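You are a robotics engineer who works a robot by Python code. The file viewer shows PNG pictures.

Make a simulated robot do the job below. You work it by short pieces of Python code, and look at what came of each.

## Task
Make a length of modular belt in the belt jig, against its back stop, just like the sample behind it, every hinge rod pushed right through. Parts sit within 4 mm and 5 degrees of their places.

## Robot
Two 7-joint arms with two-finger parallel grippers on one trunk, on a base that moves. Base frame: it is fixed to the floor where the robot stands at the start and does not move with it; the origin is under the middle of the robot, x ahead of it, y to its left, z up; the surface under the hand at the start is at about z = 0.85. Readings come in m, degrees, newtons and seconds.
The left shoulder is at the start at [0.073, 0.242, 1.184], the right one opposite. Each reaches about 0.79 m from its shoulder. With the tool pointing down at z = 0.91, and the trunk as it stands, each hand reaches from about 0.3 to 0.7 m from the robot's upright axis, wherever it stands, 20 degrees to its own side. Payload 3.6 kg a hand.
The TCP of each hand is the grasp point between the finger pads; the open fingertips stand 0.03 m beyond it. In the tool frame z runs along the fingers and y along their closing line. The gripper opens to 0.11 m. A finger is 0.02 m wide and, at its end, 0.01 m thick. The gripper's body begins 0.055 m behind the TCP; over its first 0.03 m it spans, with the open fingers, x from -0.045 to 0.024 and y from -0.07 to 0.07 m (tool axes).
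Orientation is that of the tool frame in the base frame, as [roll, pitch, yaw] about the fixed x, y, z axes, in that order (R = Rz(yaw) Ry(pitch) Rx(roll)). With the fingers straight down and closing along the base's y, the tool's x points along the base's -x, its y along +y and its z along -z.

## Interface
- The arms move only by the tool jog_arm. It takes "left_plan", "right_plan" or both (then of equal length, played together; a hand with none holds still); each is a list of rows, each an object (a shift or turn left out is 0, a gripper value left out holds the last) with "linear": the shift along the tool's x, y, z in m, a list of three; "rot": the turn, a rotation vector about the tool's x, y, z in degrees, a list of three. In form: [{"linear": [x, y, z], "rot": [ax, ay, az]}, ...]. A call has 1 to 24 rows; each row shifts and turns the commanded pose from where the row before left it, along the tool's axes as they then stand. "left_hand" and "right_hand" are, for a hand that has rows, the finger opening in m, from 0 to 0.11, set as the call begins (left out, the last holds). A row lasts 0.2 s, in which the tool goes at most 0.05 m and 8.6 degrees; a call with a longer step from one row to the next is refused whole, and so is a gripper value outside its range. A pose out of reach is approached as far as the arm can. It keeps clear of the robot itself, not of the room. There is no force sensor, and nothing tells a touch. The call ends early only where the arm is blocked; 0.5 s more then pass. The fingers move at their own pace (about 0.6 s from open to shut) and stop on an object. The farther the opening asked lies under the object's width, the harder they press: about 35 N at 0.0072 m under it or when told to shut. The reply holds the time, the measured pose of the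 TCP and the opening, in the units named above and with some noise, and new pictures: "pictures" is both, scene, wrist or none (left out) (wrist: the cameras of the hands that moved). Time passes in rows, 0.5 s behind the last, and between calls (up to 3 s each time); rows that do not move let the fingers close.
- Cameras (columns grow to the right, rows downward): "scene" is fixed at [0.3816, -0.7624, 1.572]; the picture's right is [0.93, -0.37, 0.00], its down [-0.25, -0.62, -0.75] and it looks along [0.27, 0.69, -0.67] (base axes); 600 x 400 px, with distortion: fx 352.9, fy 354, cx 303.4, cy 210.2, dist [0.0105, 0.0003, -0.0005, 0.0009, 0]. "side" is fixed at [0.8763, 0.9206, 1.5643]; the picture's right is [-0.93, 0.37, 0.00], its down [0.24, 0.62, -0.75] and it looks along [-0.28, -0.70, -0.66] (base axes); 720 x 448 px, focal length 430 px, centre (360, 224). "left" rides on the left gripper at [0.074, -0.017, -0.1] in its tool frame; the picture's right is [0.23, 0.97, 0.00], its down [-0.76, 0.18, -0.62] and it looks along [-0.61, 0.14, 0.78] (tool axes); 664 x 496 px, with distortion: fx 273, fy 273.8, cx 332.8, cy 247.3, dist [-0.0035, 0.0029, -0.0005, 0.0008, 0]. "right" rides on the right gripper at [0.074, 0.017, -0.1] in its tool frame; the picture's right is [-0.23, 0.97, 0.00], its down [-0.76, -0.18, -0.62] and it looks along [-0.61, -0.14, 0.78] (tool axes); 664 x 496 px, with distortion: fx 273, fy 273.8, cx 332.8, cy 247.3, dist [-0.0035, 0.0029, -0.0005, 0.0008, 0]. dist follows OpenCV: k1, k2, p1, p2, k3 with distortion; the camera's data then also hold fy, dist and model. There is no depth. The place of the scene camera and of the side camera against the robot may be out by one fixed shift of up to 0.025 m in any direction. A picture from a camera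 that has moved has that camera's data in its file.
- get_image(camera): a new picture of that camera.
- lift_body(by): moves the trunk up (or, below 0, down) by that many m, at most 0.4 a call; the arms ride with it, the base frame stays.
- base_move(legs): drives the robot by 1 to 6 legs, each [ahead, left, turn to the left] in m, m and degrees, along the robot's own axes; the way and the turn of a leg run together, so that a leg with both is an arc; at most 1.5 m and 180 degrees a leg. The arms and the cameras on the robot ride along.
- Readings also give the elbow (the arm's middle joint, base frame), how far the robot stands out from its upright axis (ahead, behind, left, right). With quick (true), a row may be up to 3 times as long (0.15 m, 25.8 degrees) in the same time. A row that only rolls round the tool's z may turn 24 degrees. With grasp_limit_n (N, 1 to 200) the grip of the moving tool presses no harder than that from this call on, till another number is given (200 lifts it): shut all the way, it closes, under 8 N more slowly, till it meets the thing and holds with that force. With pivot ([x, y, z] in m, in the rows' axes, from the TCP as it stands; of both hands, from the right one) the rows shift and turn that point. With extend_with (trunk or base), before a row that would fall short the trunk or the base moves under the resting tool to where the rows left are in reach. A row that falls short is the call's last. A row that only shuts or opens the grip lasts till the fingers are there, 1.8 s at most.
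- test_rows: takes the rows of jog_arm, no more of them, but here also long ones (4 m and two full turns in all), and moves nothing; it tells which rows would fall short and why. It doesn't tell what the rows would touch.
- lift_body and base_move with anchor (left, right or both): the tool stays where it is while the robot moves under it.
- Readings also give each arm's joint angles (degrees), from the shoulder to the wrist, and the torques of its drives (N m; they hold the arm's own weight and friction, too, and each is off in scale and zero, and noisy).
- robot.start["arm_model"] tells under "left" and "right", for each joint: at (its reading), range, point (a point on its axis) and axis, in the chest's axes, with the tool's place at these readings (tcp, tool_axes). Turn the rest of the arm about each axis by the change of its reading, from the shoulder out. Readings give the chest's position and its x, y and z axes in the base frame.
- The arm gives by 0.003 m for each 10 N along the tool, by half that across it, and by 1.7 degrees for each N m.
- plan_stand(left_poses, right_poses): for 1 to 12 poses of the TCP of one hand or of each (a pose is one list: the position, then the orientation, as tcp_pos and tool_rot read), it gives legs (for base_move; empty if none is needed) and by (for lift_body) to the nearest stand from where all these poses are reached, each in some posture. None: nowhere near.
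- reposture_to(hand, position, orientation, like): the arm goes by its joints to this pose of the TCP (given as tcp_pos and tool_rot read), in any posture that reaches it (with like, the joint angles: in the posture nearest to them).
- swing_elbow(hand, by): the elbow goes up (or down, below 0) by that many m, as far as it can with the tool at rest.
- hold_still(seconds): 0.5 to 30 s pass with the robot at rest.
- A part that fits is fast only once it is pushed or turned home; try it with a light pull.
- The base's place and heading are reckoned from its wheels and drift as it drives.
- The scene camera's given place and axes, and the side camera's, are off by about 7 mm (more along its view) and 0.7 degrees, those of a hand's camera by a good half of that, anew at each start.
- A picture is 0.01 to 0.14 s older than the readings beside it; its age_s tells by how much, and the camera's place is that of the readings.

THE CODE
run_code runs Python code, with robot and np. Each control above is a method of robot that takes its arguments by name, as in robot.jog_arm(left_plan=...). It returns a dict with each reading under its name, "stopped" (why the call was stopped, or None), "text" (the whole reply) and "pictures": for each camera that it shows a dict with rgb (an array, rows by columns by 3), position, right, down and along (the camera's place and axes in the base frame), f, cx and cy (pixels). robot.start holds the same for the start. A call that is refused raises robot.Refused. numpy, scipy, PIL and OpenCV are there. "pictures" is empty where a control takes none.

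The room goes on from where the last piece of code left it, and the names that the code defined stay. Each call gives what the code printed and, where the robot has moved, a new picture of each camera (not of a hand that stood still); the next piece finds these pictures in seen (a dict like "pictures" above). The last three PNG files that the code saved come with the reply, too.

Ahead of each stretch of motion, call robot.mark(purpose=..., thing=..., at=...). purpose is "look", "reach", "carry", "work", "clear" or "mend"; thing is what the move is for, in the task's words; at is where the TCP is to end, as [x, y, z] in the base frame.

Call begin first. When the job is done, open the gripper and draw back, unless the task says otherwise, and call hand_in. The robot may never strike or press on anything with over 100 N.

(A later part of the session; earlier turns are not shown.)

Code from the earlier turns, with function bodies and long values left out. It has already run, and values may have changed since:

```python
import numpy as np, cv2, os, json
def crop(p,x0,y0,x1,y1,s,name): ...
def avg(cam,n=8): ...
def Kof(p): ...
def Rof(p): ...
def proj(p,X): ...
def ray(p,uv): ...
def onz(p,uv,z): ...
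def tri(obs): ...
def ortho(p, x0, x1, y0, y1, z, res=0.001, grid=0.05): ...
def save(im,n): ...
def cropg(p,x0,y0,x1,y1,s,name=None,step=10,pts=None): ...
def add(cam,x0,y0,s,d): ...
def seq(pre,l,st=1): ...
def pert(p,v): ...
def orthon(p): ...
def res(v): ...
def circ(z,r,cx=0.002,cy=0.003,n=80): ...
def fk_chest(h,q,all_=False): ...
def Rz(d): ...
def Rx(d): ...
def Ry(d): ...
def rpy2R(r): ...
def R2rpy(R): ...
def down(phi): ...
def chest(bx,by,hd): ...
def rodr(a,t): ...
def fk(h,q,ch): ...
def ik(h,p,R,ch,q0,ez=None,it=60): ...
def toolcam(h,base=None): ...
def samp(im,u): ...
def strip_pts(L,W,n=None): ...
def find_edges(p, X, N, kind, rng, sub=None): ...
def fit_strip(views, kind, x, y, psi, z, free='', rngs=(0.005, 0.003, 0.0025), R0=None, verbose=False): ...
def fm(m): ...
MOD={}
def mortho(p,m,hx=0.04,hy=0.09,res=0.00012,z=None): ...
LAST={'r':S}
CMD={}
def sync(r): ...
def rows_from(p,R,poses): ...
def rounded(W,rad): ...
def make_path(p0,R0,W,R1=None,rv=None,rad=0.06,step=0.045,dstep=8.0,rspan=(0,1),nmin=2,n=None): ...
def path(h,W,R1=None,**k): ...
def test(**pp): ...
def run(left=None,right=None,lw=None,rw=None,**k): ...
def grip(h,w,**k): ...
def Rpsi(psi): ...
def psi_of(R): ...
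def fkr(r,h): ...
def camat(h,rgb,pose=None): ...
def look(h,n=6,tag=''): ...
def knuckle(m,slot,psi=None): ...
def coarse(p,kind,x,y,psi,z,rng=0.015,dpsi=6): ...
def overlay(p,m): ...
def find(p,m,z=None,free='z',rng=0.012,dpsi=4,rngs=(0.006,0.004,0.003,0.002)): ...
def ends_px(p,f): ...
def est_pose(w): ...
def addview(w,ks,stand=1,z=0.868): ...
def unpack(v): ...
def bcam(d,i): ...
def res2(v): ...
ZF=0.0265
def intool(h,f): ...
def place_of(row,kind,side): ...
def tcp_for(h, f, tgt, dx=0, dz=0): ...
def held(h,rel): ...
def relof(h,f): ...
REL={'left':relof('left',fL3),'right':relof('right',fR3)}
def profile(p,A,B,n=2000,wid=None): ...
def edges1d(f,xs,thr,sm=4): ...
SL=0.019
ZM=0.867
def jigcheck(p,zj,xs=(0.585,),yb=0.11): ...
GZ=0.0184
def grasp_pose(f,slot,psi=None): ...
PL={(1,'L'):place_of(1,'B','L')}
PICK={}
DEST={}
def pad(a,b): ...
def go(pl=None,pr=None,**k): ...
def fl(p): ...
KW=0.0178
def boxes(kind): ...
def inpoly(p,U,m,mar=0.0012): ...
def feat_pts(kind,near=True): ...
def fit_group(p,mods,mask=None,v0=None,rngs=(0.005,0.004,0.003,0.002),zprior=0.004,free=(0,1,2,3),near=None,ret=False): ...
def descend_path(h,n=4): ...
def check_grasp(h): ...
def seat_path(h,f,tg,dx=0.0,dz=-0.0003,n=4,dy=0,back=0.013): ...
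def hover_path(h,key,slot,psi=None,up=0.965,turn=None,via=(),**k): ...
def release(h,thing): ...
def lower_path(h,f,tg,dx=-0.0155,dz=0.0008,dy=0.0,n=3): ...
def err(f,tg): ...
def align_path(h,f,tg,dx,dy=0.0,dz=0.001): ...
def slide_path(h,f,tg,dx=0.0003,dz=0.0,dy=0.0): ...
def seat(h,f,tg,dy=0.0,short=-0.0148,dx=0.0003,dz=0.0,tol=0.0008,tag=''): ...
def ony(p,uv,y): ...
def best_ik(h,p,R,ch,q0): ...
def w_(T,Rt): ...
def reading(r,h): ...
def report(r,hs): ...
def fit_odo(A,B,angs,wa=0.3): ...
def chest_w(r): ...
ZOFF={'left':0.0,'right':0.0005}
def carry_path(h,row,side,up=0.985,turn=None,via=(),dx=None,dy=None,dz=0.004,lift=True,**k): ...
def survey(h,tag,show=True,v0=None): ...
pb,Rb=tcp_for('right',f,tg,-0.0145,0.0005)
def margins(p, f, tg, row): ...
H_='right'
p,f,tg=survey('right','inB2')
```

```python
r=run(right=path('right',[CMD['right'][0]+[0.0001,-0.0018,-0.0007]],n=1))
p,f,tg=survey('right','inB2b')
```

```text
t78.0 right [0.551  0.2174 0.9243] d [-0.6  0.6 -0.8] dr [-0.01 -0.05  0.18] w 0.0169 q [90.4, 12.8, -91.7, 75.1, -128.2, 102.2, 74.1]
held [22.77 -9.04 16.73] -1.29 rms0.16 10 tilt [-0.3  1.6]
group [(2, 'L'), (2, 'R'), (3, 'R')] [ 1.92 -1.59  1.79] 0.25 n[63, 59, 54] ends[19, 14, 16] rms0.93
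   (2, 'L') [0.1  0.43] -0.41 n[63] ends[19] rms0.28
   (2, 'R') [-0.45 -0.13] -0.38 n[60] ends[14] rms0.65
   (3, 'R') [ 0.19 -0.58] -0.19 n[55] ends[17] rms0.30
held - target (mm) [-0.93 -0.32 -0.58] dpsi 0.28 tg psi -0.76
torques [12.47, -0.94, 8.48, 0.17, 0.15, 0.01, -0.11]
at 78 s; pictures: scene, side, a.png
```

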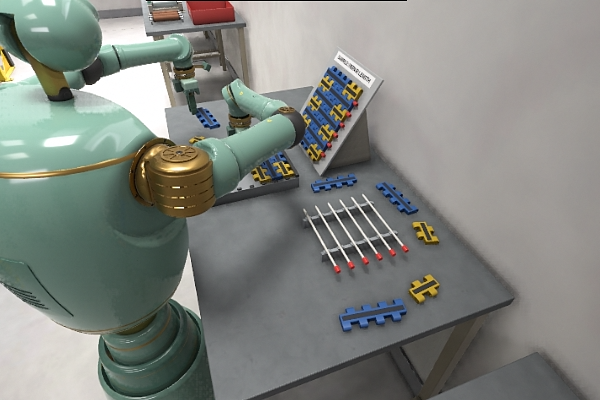

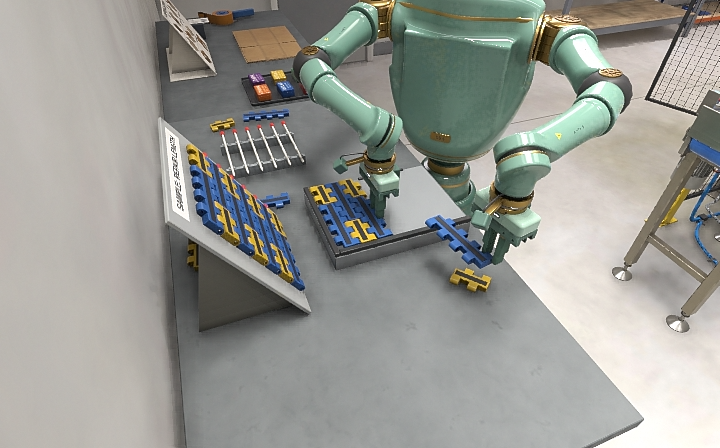

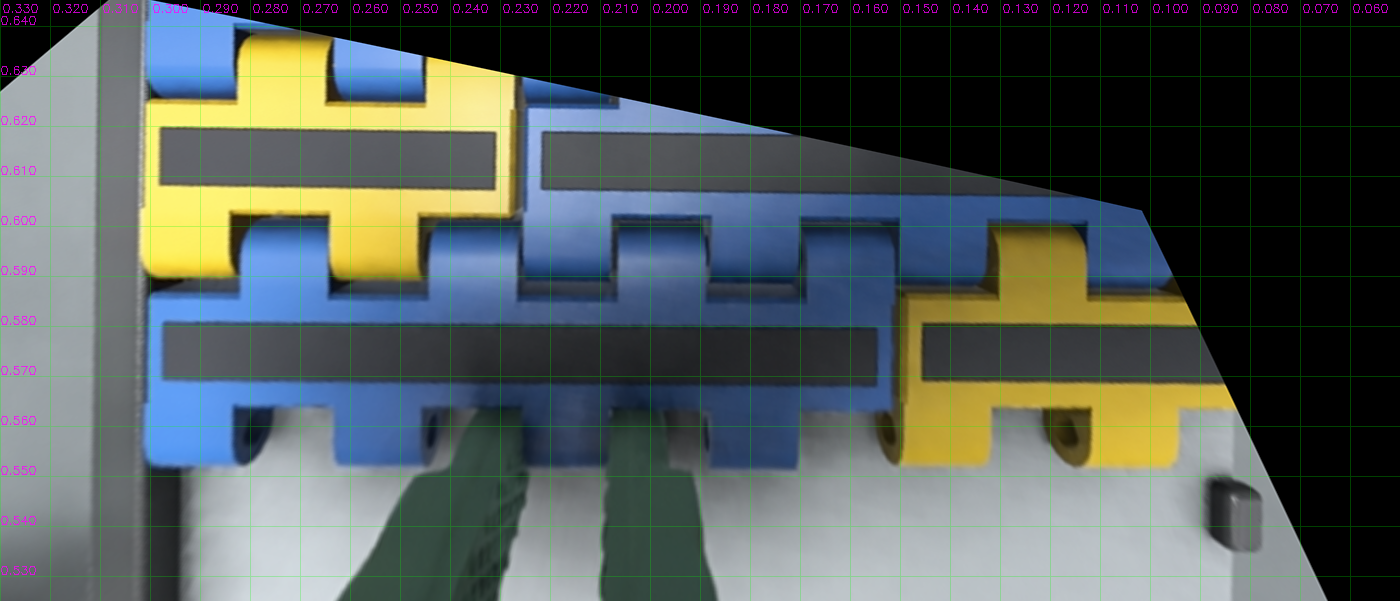

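```python
r=run(right=path('right',[CMD['right'][0]+[0.0012,0.0,0.0]],n=1))
p,f,tg=survey('right','inB2c',show=False)
release('right','long blue module in row 3')
g,R=grasp_pose(MOD['Y3'],2); print(g, g+R@[0.105,0.017,-0.11], g+R@[0.1,0.03,-0.11])
g,R=grasp_pose(MOD['B5'],4); print(g, g+R@[0.105,0.017,-0.11], g+R@[0.1,0.03,-0.11])
```

```text
t78.5 right [0.552  0.216  0.9245] d [-0.8 -0.8 -0.6] dr [-0.08  0.1   0.17] w 0.0169 q [90.4, 13.0, -91.7, 75.2, -128.1, 102.2, 74.0]
held [22.77 -9.04 16.73] -1.28 rms0.17 10 tilt [-0.4  1.7]
group [(2, 'L'), (2, 'R'), (3, 'R')] [ 2.06 -0.92  1.23] 0.23 n[63, 63, 57] ends[19, 14, 17] rms0.81
   (2, 'L') [0.05 0.19] -0.04 n[63] ends[19] rms0.19
   (2, 'R') [-0.42  0.09] -0.35 n[65] ends[14] rms0.48
   (3, 'R') [ 0.15 -0.57] -0.16 n[55] ends[17] rms0.22
held - target (mm) [ 0.15 -1.   -0.01] dpsi 0.17 tg psi -0.64
torques [12.32, -0.89, 8.62, 0.38, 0.1, -0.05, -0.1]
t79.1 right [0.5537 0.2169 0.9245] d [ 0.9  0.1 -0.6] dr [-0.09  0.08  0.12] w 0.0272 q [90.4, 12.9, -91.7, 74.8, -128.1, 102.2, 73.8]
held [22.3  -8.82 16.68] -1.21 rms0.13 10 tilt [0.  1.4]
group [(2, 'L'), (2, 'R'), (3, 'R')] [ 1.51 -1.38  1.77] 0.23 n[63, 65, 55] ends[19, 14, 17] rms0.81
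   (2, 'L') [0.05 0.17] -0.00 n[63] ends[19] rms0.17
   (2, 'R') [-0.39  0.06] -0.34 n[66] ends[14] rms0.47
   (3, 'R') [ 0.19 -0.58] -0.11 n[55] ends[17] rms0.28
held - target (mm) [ 0.23 -0.76 -0.51] dpsi 0.22 tg psi -0.61
torques [11.85, -1.34, 8.17, 0.47, 0.03, -0.06, -0.03]
[ 0.9099 -0.2593  0.8854] [ 1.005  -0.3069  0.9954] [ 0.9963 -0.3178  0.9954]
[ 0.9185 -0.1083  0.8854] [ 1.0244 -0.1189  0.9954] [ 1.0202 -0.1322  0.9954]
at 79 s; pictures: scene, right, side
```

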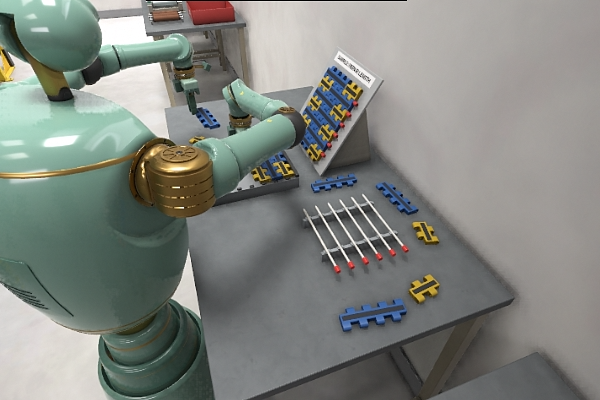

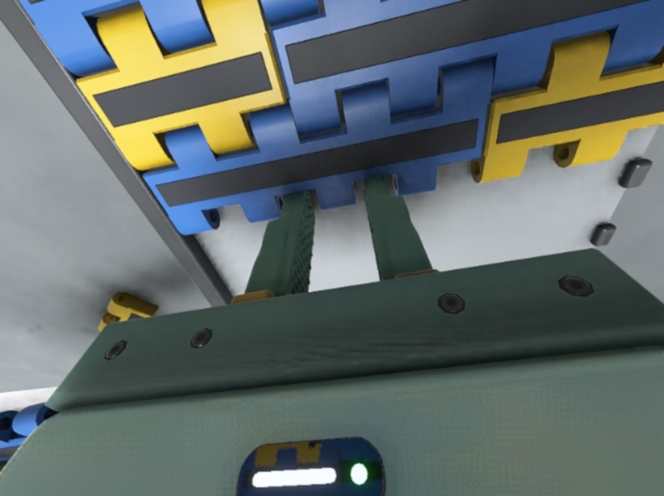

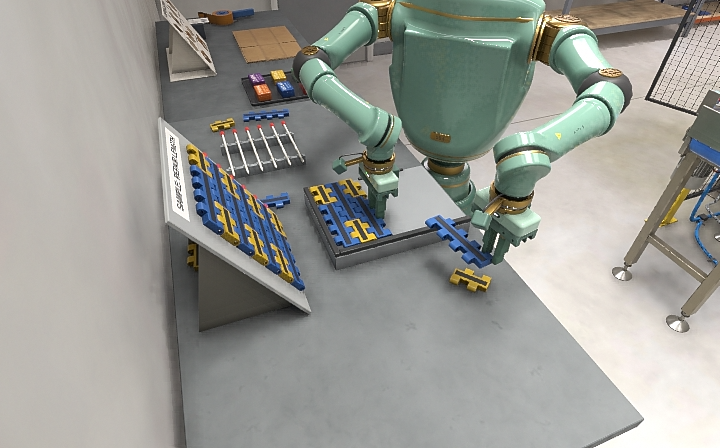

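```python
pr=hover_path('right','Y3',2); print(len(pr))
robot.mark(purpose='reach',thing='short yellow module for row 4',at=fl(PICK['right']['g']))
r=go(None,pr)
pr=descend_path('right'); r=go(None,pr); pp_=check_grasp('right')
```

```text
18
t83.3 right [ 0.9078 -0.2594  0.9282] d [-2.1 -0.   0.8] dr [-0.06 -0.09  0.08] w 0.0272 q [89.4, 72.0, -92.0, 57.2, -115.5, 95.4, 17.6]
hover Y3 Y x0.9383 y-0.2580 z0.8665 psi-17.13 L0.0679 W0.0118 tilt[0. 0.] rms0.08 n54/10 vs map [ 2.7 -0.5  0.2]
t84.5 right [ 0.9126 -0.2598  0.8847] d [ 0.1  0.1 -0.1] dr [-0.01 -0.03 -0.22] w 0.0272 q [82.7, 68.5, -90.9, 51.0, -110.6, 88.5, 17.4]
in tool [22.33 -9.18 17.32] want y -9.5 dpsi -0.13 rms0.11 10 w 0.0272
at 85 s; pictures: scene, right, side
```

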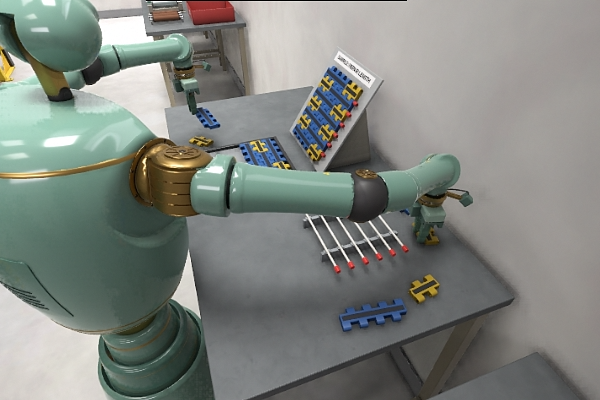

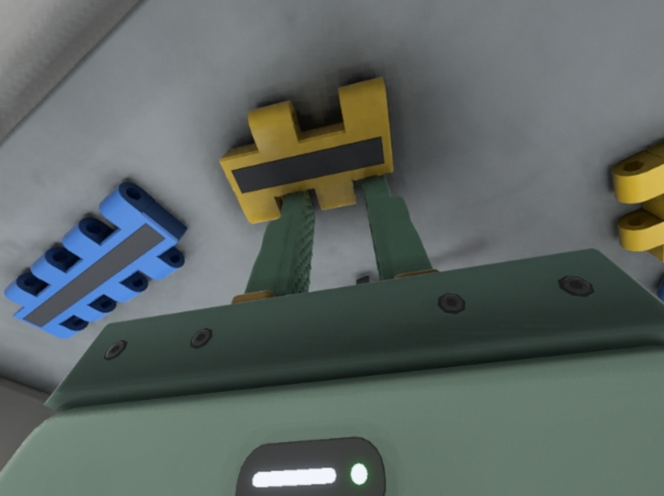

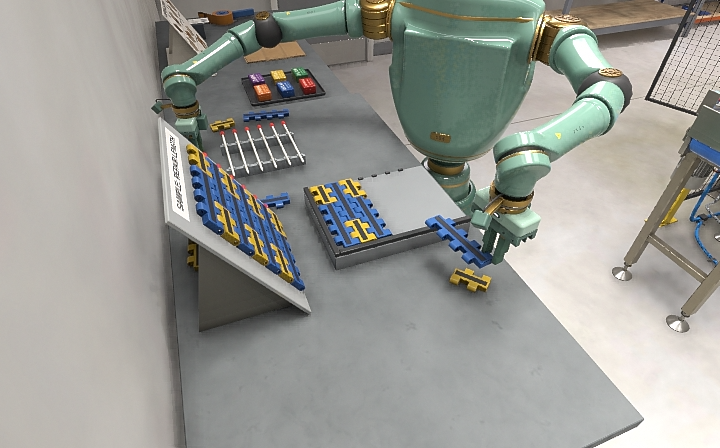

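```python
r=grip('right',0.009); pp_=check_grasp('right')
f5=find(pp_,MOD['B5']); print('B5',fm(f5))
ZOFF['right']=0.001
pr=carry_path('right',4,'L',dy=-0.007); print(len(pr))
robot.mark(purpose='carry',thing='short yellow module to row 4 of the belt jig',at=fl(DEST['right'][2]))
r=go(None,pr)
p,f,tg=survey('right','preY3')
```

```text
t85.2 right [ 0.9129 -0.2595  0.8844] d [ 0.3  0.4 -0.5] dr [-0.06 -0.1  -0.2 ] w 0.0166 q [82.7, 68.4, -90.9, 51.0, -110.7, 88.5, 17.5]
in tool [22.24 -9.44 17.37] want y -9.5 dpsi -0.34 rms0.11 10 w 0.0166
B5 B x0.9426 y-0.0990 z0.8680 psi3.64 L0.1439 W0.0118 tilt[0. 0.] rms0.06 n104/10
23
t90.2 right [0.4918 0.252  0.9279] d [-2.4  1.4 -1.6] dr [-0.33 -0.08  0.13] w 0.0166 q [90.2, 2.9, -91.3, 69.9, -129.5, 103.8, 79.2]
held [22.25 -9.43 17.4 ] -0.29 rms0.11 10 tilt [-0.3  1. ]
group [(3, 'L'), (3, 'R')] [ 3.19 -3.69  2.07] 0.09 n[34, 0] ends[21, 0] rms0.18
   (3, 'L') [ 0. -0.] 0.00 n[34] ends[21] rms0.17
   (3, 'R') [0. 0.] 0.00 n[0] ends[0] rms0.00
held - target (mm) [-22.09  -3.27   2.89] dpsi -0.04 tg psi -0.58
torques [11.65, -1.27, 7.99, 0.58, -0.03, -0.11, 0.02]
at 90 s; pictures: scene, right, side, a.png
```

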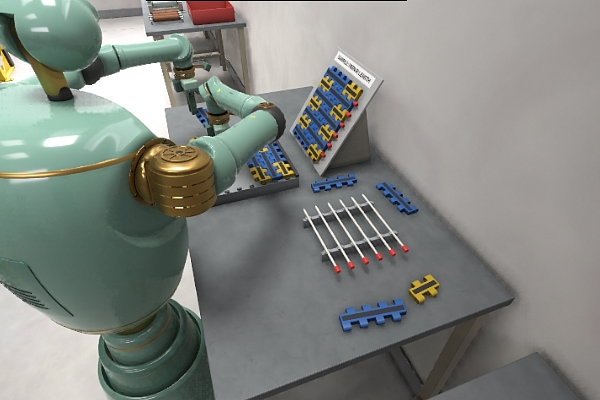

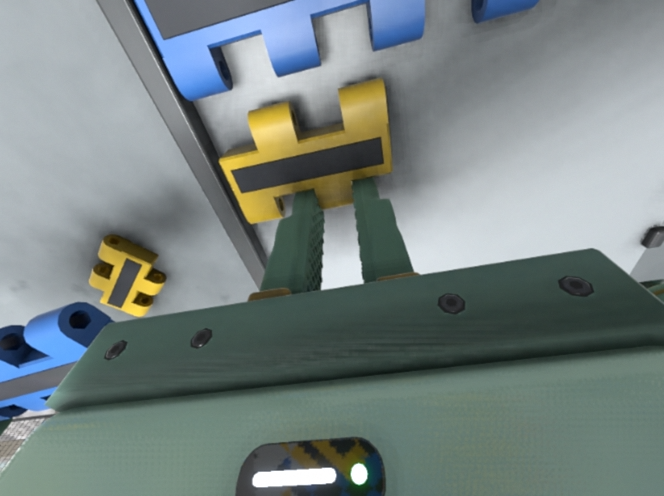

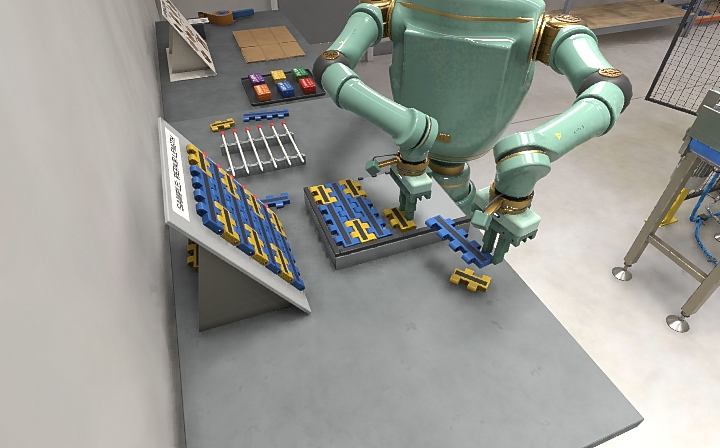

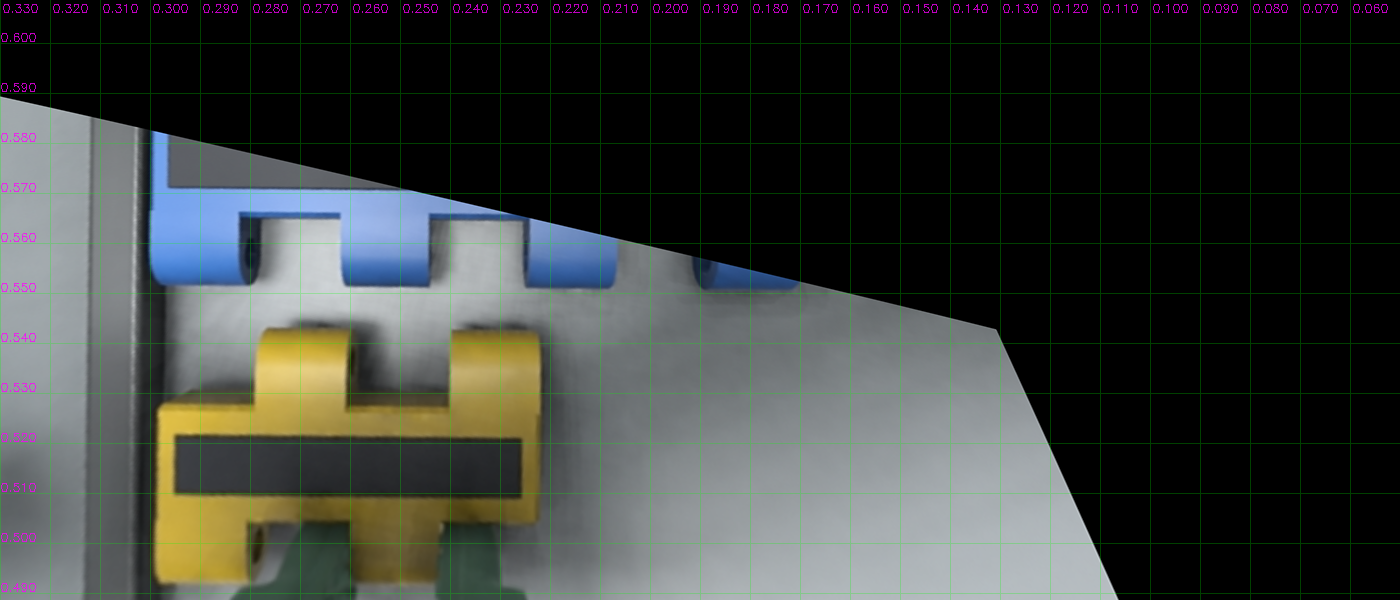

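```python
def seat(h,f,tg,dy=0.0,lag=0.0,short=-0.0148,dx=0.0003,dz=0.0,tol=0.0008,tag=''):
    global H_; H_=h
    r=run(**{h:align_path(h,f,tg,short,dy=dy+lag,dz=dz+0.001)})
    p,f,tg=survey(h,'low'+tag); e=err(f,tg); margins(p,f,tg,DEST[h][0])
    if abs(e[1]-dy)<tol and abs(f['psi']-tg['psi'])<0.8:
        r=run(**{h:slide_path(h,f,tg,dx=dx,dy=dy,dz=dz)}); p,f,tg=survey(h,'in'+tag)
    else: print('NOT SLID')
    return p,f,tg
p,f,tg=seat('right',f,tg,dy=0.0002,lag=0.0013,dx=0.0005,dz=-0.0002,tag='Y3')
```

```text
t91.2 right [0.5003 0.2559 0.9267] d [-1.3  0.6 -0.7] dr [ 0.08 -0.06  0.16] w 0.0166 q [90.2, 2.7, -91.3, 67.8, -129.2, 103.1, 77.6]
held [22.26 -9.44 17.38] -0.29 rms0.10 10 tilt [-0.2  1. ]
group [(3, 'L'), (3, 'R')] [ 1.49 -3.3   0.65] 0.13 n[59, 0] ends[27, 0] rms0.20
   (3, 'L') [0. 0.] 0.00 n[59] ends[27] rms0.20
   (3, 'R') [0. 0.] 0.00 n[0] ends[0] rms0.00
held - target (mm) [-13.07   1.17   2.24] dpsi -0.03 tg psi -0.54
torques [11.81, -1.25, 7.86, 0.3, -0.07, -0.08, -0.02]
play left/right [(np.float64(0.0), np.float64(2.9)), (np.float64(0.1), np.float64(2.3))] widths [np.float64(17.9), np.float64(17.1), np.float64(17.7), np.float64(17.7)]
NOT SLID
at 91 s; pictures: scene, right, side, a.png
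```

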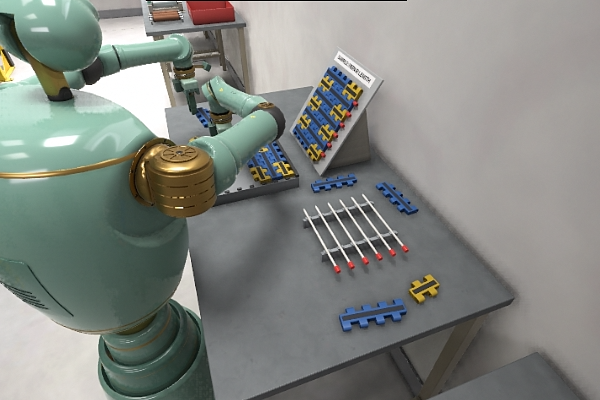

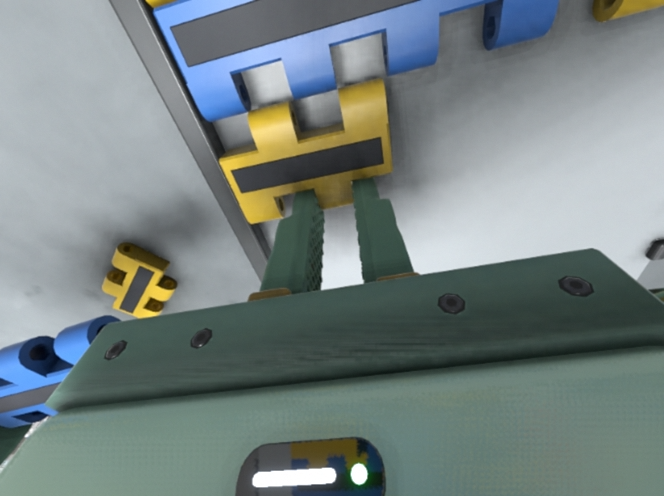

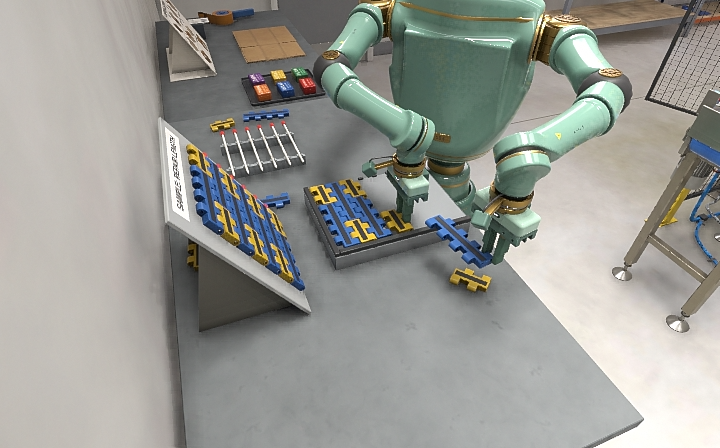

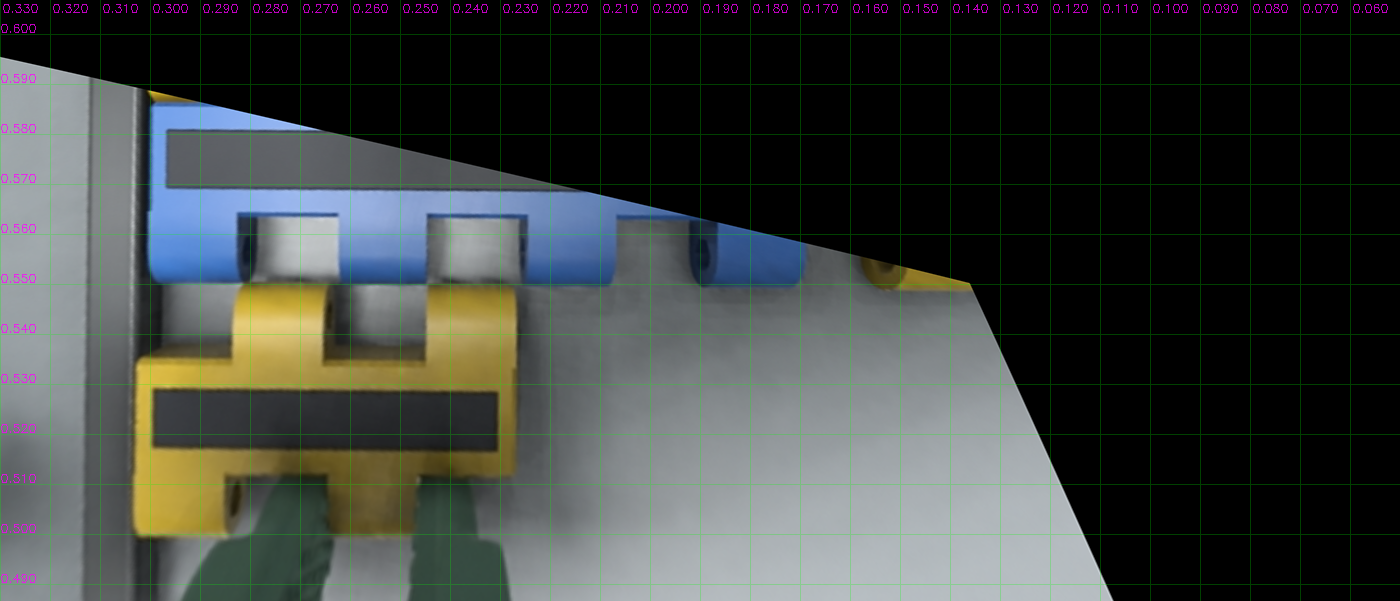

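```python
def retry(h,f,tg,dy=0.0,lag=0.0,dx=0.0003,dz=0.0,tol=0.0007,tag='',short=-0.0137):
    global H_; H_=h
    pb,Rb=tcp_for(h,f,tg,min(err(f,tg)[0],short),dz+0.0008)
    r=run(**{h:[(pb+[0,dy+lag,0],Rb)]})
    p,f,tg=survey(h,'low'+tag); e=err(f,tg); margins(p,f,tg,DEST[h][0])
    if abs(e[1]-dy)<tol and abs(f['psi']-tg['psi'])<0.8:
        r=run(**{h:slide_path(h,f,tg,dx=dx,dy=dy,dz=dz)}); p,f,tg=survey(h,'in'+tag)
    else: print('NOT SLID')
    return p,f,tg
p,f,tg=retry('right',f,tg,dy=0.0,lag=-0.0002,dx=0.0003,dz=-0.0002,tag='Y3b')
```

```text
t91.9 right [0.4984 0.2546 0.9254] d [-2.5  0.6 -0.3] dr [ 0.05 -0.06  0.16] w 0.0166 q [90.0, 2.8, -91.4, 68.2, -129.3, 103.0, 77.9]
held [22.25 -9.45 17.39] -0.29 rms0.11 10 tilt [-0.2  1. ]
group [(3, 'L'), (3, 'R')] [ 1.68 -3.56  0.27] 0.17 n[57, 0] ends[27, 0] rms0.21
   (3, 'L') [0. 0.] -0.00 n[57] ends[27] rms0.21
   (3, 'R') [0. 0.] 0.00 n[0] ends[0] rms0.00
held - target (mm) [-13.87   0.11   0.98] dpsi -0.05 tg psi -0.50
torques [11.84, -1.64, 7.72, 0.02, -0.01, -0.09, -0.03]
play left/right [(np.float64(1.1), np.float64(1.9)), (np.float64(1.2), np.float64(1.2))] widths [np.float64(17.9), np.float64(17.0), np.float64(17.8), np.float64(17.7)]
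t92.9 right [0.5143 0.2542 0.9251] d [-0.8  0.5  0.5] dr [ 0.09 -0.07  0.  ] w 0.0166 q [90.2, 3.7, -91.4, 66.7, -128.8, 102.6, 75.8]
held [22.26 -9.44 17.38] -0.29 rms0.10 10 tilt [-0.4  0.8]
group [(3, 'L'), (3, 'R')] [ 1.48 -3.28 -0.13] 0.05 n[97, 3] ends[23, 3] rms0.29
   (3, 'L') [0.   0.04] -0.00 n[97] ends[23] rms0.29
   (3, 'R') [ 0.   -0.15] 0.00 n[3] ends[3] rms0.06
held - target (mm) [ 0.42 -0.37  0.21] dpsi 0.12 tg psi -0.62
torques [12.37, -0.97, 7.79, 0.48, -0.06, -0.02, 0.01]
at 93 s; pictures: scene, right, side, a.png
```

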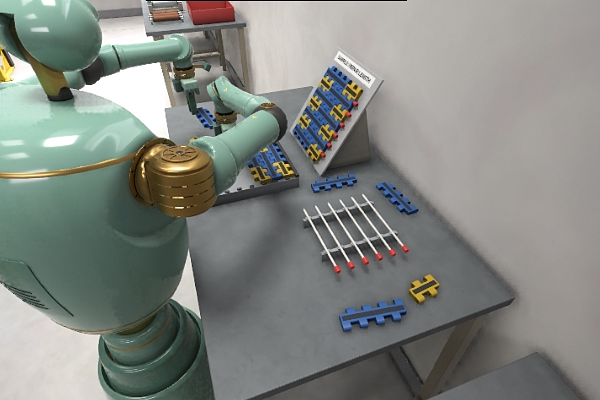

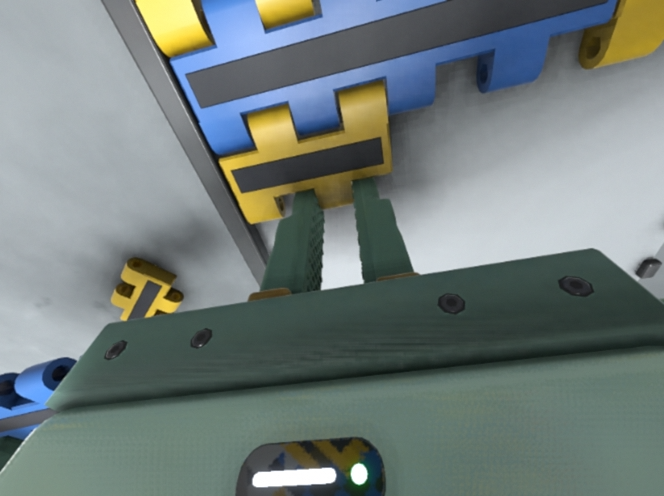

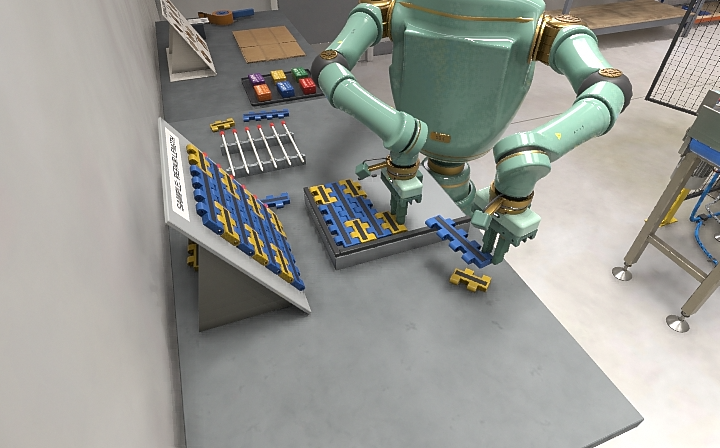

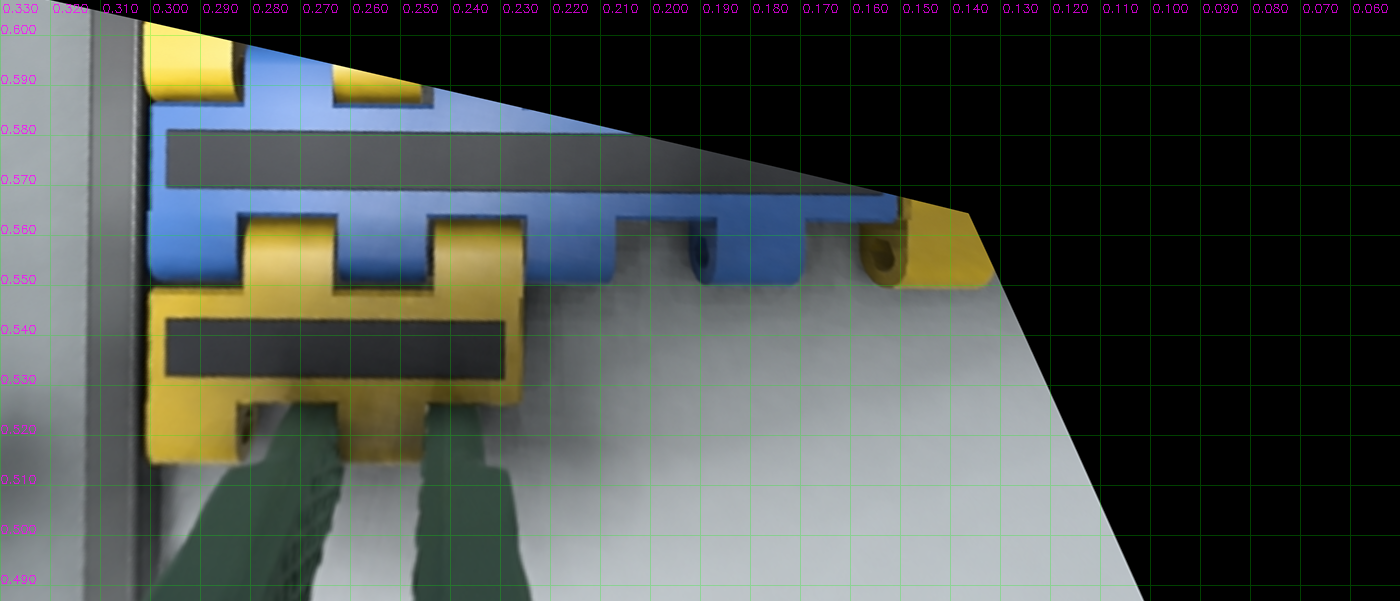

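```python
def grasp_pose(f,slot,psi=None,tilt=0):
    psi=f['psi'] if psi is None else psi; R=Rpsi(psi)@Ry(tilt)
    tip=knuckle(f,slot,psi)+[0,0,f['z']+GZ-ZF+0.008*np.sin(np.radians(tilt))]
    return tip-R[:,2]*ZF,R
def hover_path(h,key,slot,psi=None,up=0.965,turn=None,via=(),tilt=0,**k):
    m=MOD[key]; g,R=grasp_pose(m,slot,psi,tilt); p0=CMD[h][0]; ps=m['psi'] if psi is None else psi
    PICK[h]=dict(key=key,slot=slot,psi=ps,g=g,tilt=tilt)
    return path(h,[[p0[0]-0.008,p0[1],up+0.02]]+list(via)+[[g[0],g[1],up+0.01],g+[0,0,0.042]],R,rv=None if turn is None else [0,0,turn],rad=0.037,step=0.042,rspan=(0.12,0.9),**k)
def descend_path(h,n=4):
    k=PICK[h]; p=look(h,tag='hov'+k['key']); m=dict(MOD[k['key']],psi=k['psi'])
    f=find(p,m); print('hover',k['key'],fm(f),'vs map',np.round([1000*(f['x']-m['x']),1000*(f['y']-m['y']),f['psi']-m['psi']],1))
    assert f['nend']>=9 and f['rms']<0.4 and abs(f['z']-ZM)<0.005
    g,R=grasp_pose(f,k['slot'],tilt=k.get('tilt',0)); k['f']=f; k['g']=g; g=g+[0,0,0.0005]
    return path(h,[g+[0,0,0.024],g],R,rad=0.01,step=0.018,rspan=(0,0.5),n=n)
release('right','short yellow module in row 4')
MOD['B5']=dict(f5,z=ZM)
pr=hover_path('right','B5',4,tilt=6,via=[[0.68,0.0,0.985]])
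pl=carry_path('left',4,'R',lift=False,up=0.985); pl=[tuple(CMD['left'])]*4+pl; print(len(pl),len(pr))
for i in range(max(len(pl),len(pr))): print(pl[min(i,len(pl)-1)][0],pr[min(i,len(pr)-1)][0])
g,R=pr[-1]; print(g+R@[0.105,0.013,-0.11])
robot.mark(purpose='carry',thing='long blue module to row 4 of the belt jig',at=fl(DEST['left'][2]))
r=go(pl,pr)
p,f,tg=survey('left','preBd')
```

```text
t93.4 right [0.5154 0.2545 0.926 ] d [0.3 0.8 1.4] dr [ 0.05 -0.07 -0.05] w 0.0268 q [90.3, 3.7, -91.4, 66.5, -128.7, 102.6, 75.7]
held [21.93 -9.1  18.5 ] -0.38 rms0.10 10 tilt [-0.1  1. ]
group [(3, 'L'), (3, 'R')] [ 1.11 -3.43 -0.81] -0.01 n[98, 3] ends[23, 3] rms0.28
   (3, 'L') [0.   0.04] -0.00 n[98] ends[23] rms0.27
   (3, 'R') [ 0.   -0.16] 0.00 n[3] ends[3] rms0.06
held - target (mm) [ 0.44 -0.6  -0.24] dpsi 0.09 tg psi -0.68
torques [12.2, -1.02, 7.58, 0.41, 0.03, -0.06, -0.02]
14 17
[0.4313 0.4839 0.9893] [0.5124 0.2537 0.9446]
[0.4313 0.4839 0.9893] [0.5163 0.2411 0.9803]
[0.4313 0.4839 0.9893] [0.5382 0.2081 0.985 ]
[0.4313 0.4839 0.9893] [0.5609 0.1747 0.985 ]
[0.4345 0.4671 0.989 ] [0.5837 0.1413 0.985 ]
[0.441  0.4334 0.9885] [0.6064 0.1079 0.985 ]
[0.4475 0.3998 0.9879] [0.6292 0.0745 0.985 ]
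[0.454  0.3662 0.9873] [0.652  0.0411 0.985 ]
[0.4604 0.3325 0.9868] [0.6769 0.0095 0.9848]
[0.4669 0.2989 0.9862] [ 0.7097 -0.0138  0.9837]
[0.4734 0.2653 0.9857] [ 0.7463 -0.0309  0.9822]
[0.4795 0.2334 0.9778] [ 0.7829 -0.0479  0.9806]
[0.4812 0.2248 0.9458] [ 0.8195 -0.065   0.9791]
[0.4812 0.2248 0.9287] [ 0.8561 -0.082   0.9776]
[0.4812 0.2248 0.9287] [ 0.8926 -0.0991  0.9752]
[0.4812 0.2248 0.9287] [ 0.9161 -0.11    0.9483]
[0.4812 0.2248 0.9287] [ 0.9165 -0.1102  0.9281]
[ 1.01   -0.1172  1.0485]
t97.8 left [0.4798 0.2235 0.9287] d [-1.4 -1.2  0. ] dr [-0.   -0.27  0.05] w 0.0171 q [97.7, 11.7, -101.6, 85.7, 118.1, -93.3, -122.6]
t97.8 right [ 0.9183 -0.1112  0.9257] d [ 1.8 -1.  -2.4] dr [-0.18  0.07  0.1 ] w 0.0268 q [92.0, 55.1, -94.2, 53.2, -117.9, 90.3, 12.6]
held [24.59 66.53 17.79] -0.23 rms0.14 10 tilt [0.4 0.6]
group [(3, 'R'), (3, 'L'), (4, 'L')] [ 3.06 -1.52 -0.3 ] -0.16 n[16, 25, 66] ends[11, 15, 22] rms0.54
   (3, 'R') [ 0.  -0.2] 0.00 n[16] ends[11] rms0.31
   (3, 'L') [0.   0.28] 0.00 n[25] ends[15] rms0.33
   (4, 'L') [ 0.04 -0.07] 0.23 n[66] ends[22] rms0.38
held - target (mm) [-32.13   6.39   4.23] dpsi -0.03 tg psi -0.60
torques [17.51, 0.2, 7.71, -0.76, 0.03, 0.0, 0.03]
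at 98 s; pictures: scene, right, left, side, a.png
```

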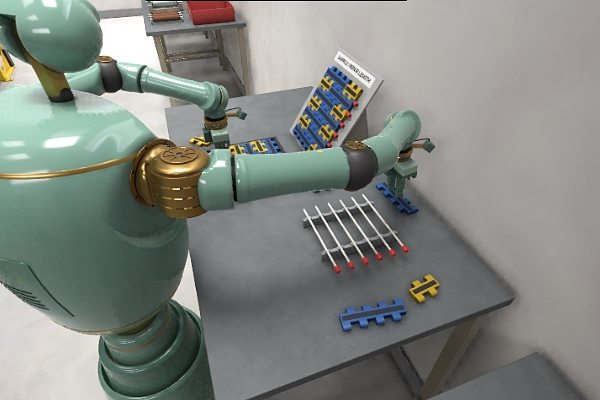

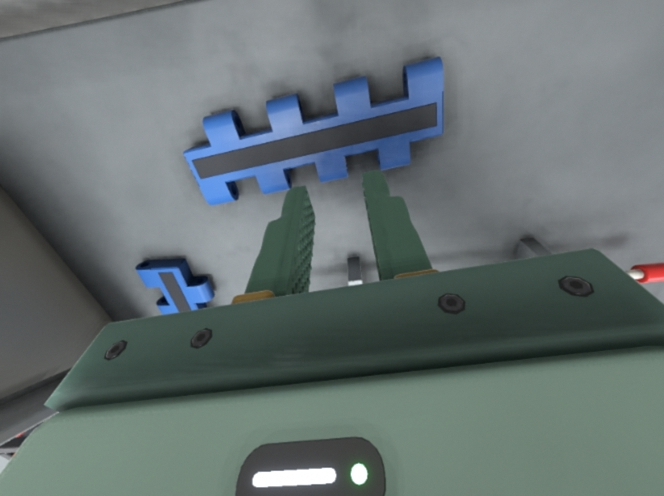

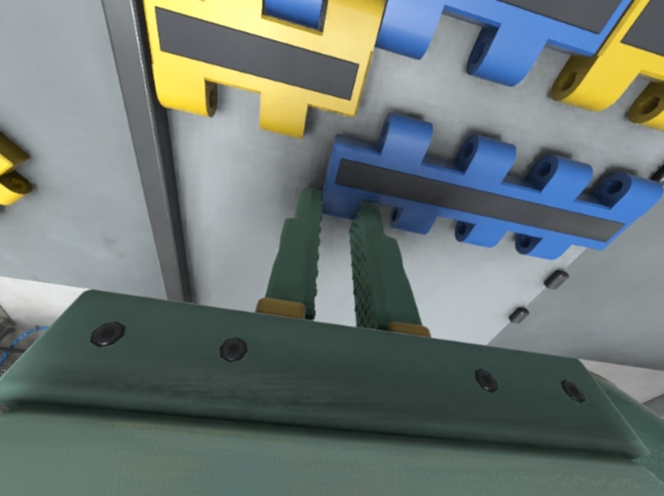

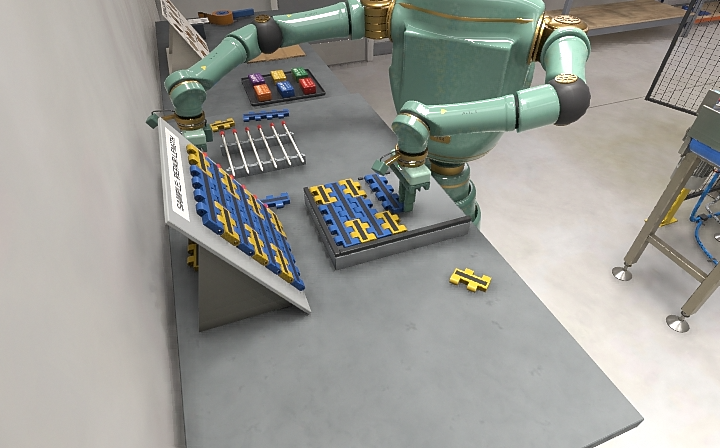

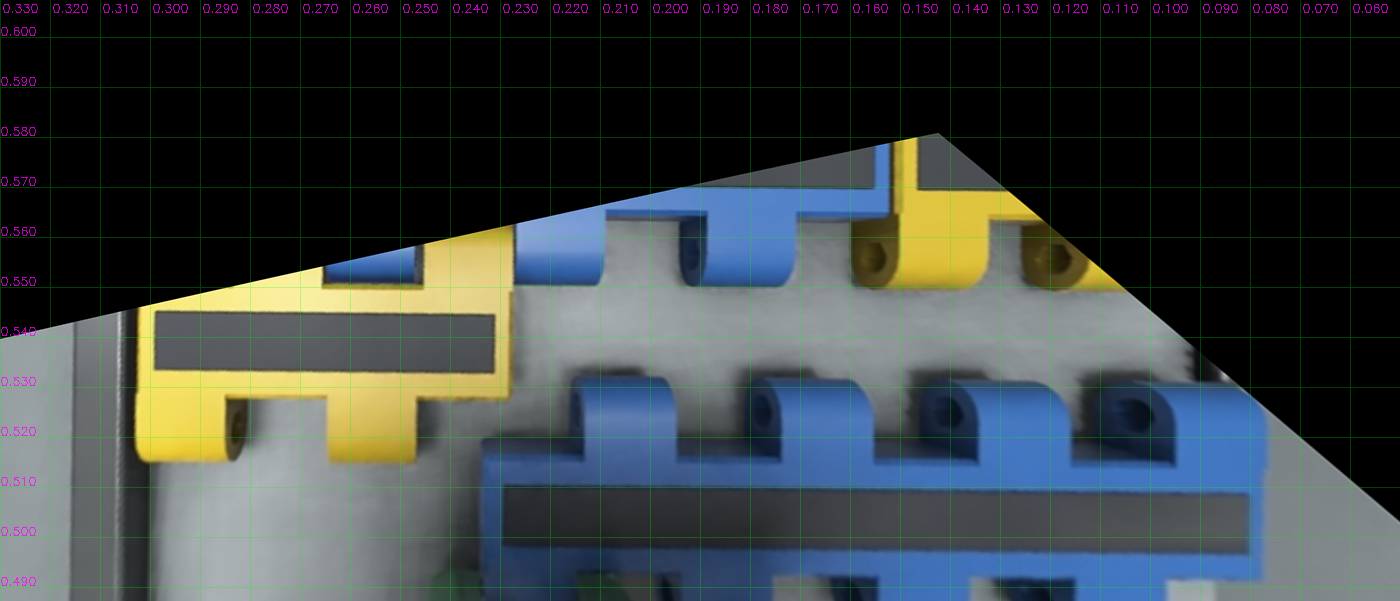

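```python
pl=align_path('left',f,tg,-0.026,dy=0.0,dz=0.0013); pr=descend_path('right')
r=go(pl,pr); pp_=check_grasp('right')
p,f,tg=survey('left','lowBd'); H_='left'; margins(p,f,tg,4);
```

```text
hover B5 B x0.9411 y-0.0962 z0.8702 psi3.44 L0.1439 W0.0118 tilt[0. 0.] rms0.11 n104/10 vs map [-1.5  2.8 -0.2]
t99.0 left [0.4864 0.2188 0.9256] d [-0.9  0.5 -0.1] dr [ 0.08 -0.06 -0.06] w 0.0171 q [97.2, 9.9, -101.5, 83.6, 118.2, -93.6, -122.8]
t99.0 right [ 0.916  -0.1067  0.8898] d [ 1.1  0.6 -0.1] dr [-0.17  0.09  0.28] w 0.0268 q [87.3, 53.0, -93.0, 50.6, -116.4, 85.6, 14.1]
in tool [24.9  -7.56 24.78] want y -9.5 dpsi -0.17 rms0.14 10 w 0.0268
held [24.59 66.53 17.8 ] -0.22 rms0.13 10 tilt [0.3 0.7]
group [(3, 'R'), (3, 'L'), (4, 'L')] [ 2.06 -2.57 -0.39] -0.08 n[27, 40, 66] ends[14, 21, 22] rms0.65
   (3, 'R') [ 0.   -0.28] 0.00 n[26] ends[14] rms0.36
   (3, 'L') [-0.22  0.39] 0.20 n[40] ends[21] rms0.45
   (4, 'L') [ 0.05 -0.1 ] 0.19 n[66] ends[22] rms0.32
held - target (mm) [-24.95   1.13   1.38] dpsi -0.05 tg psi -0.55
torques [16.66, -0.34, 7.37, -1.01, -0.04, -0.01, -0.01]
play left/right [(np.float64(0.4), np.float64(2.2)), (np.float64(0.2), np.float64(2.7)), (np.float64(-0.3), None), (None, None)] widths [np.float64(17.9), np.float64(17.8), np.float64(17.8), np.float64(17.8)]
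at 99 s; pictures: scene, right, left, side, a.png
```

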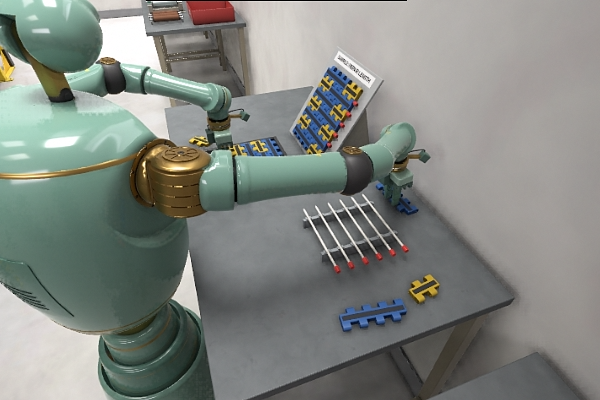

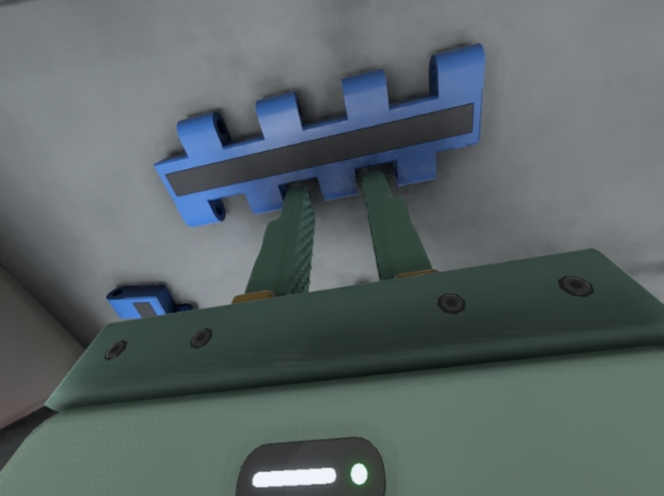

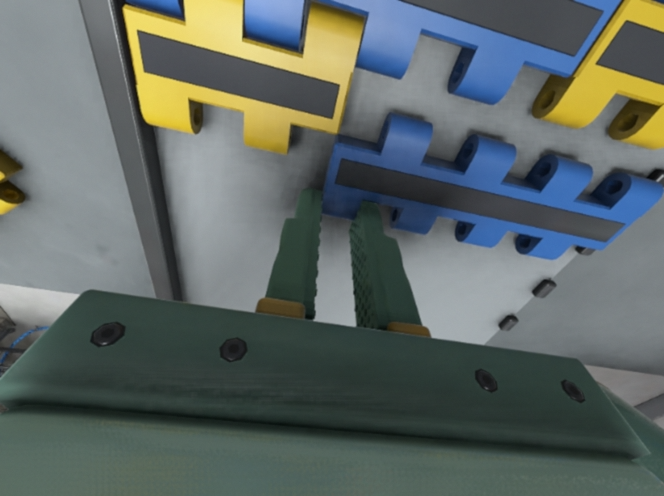

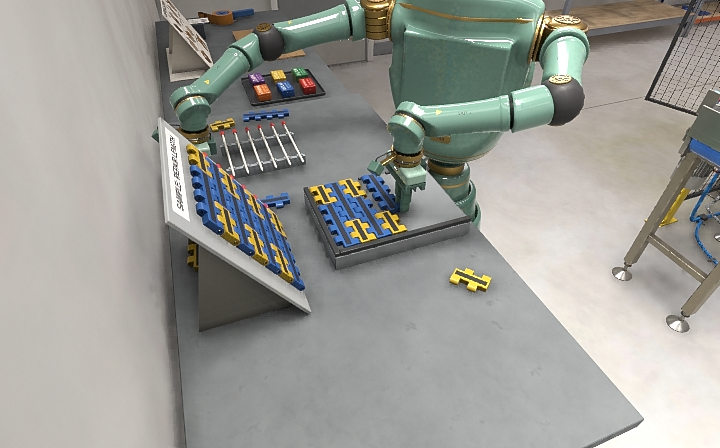

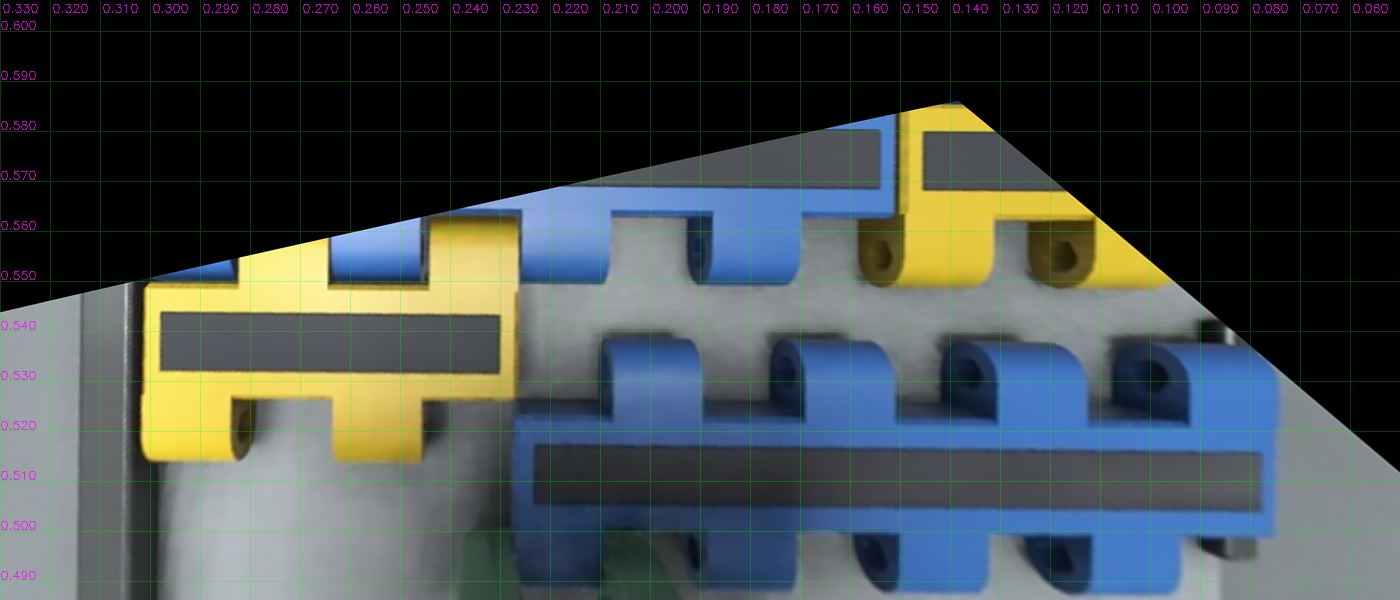

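```python
k=PICK['right']; g,R=grasp_pose(k['f'],4,tilt=6); print((g-CMD['right'][0])*1000)
pb,Rb=tcp_for('left',f,tg,-0.0245,0.001)
r=run(left=[(pb+[0,-0.0001,0],Rb)],right=[(g,R)]); pp_=check_grasp('right')
p,f,tg=survey('left','lowBd2'); mg=margins(p,f,tg,4);
```

```text
[ 0.6677 -1.829  -2.9538]
t99.6 left [0.4874 0.2176 0.9264] d [-0.2  0.5  1. ] dr [ 0.16 -0.09 -0.1 ] w 0.0171 q [97.3, 9.7, -101.5, 83.6, 118.2, -93.6, -122.6]
t99.6 right [ 0.9161 -0.1078  0.8864] d [ 0.5  1.4 -0.5] dr [-0.21  0.1  -0.07] w 0.0268 q [86.8, 53.1, -92.8, 50.5, -116.3, 85.2, 14.6]
in tool [25.37 -9.32 21.27] want y -9.5 dpsi 0.34 rms0.14 10 w 0.0268
held [24.59 66.52 17.81] -0.22 rms0.14 10 tilt [0.4 0.7]
group [(3, 'R'), (3, 'L'), (4, 'L')] [ 1.95 -2.79 -0.76] -0.02 n[27, 42, 66] ends[14, 21, 22] rms0.70
   (3, 'R') [ 0.   -0.32] 0.00 n[27] ends[14] rms0.41
   (3, 'L') [-0.24  0.45] 0.21 n[41] ends[21] rms0.47
   (4, 'L') [ 0.05 -0.1 ] 0.17 n[66] ends[22] rms0.27
held - target (mm) [-24.35   0.19   1.37] dpsi -0.04 tg psi -0.51
torques [17.66, -0.29, 7.38, -0.66, 0.23, 0.26, 0.07]
play left/right [(np.float64(1.5), np.float64(1.2)), (np.float64(1.1), np.float64(1.8)), (np.float64(0.6), None), (None, None)] widths [np.float64(17.9), np.float64(17.8), np.float64(17.8), np.float64(17.9)]
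at 100 s; pictures: scene, right, side, a.png
```

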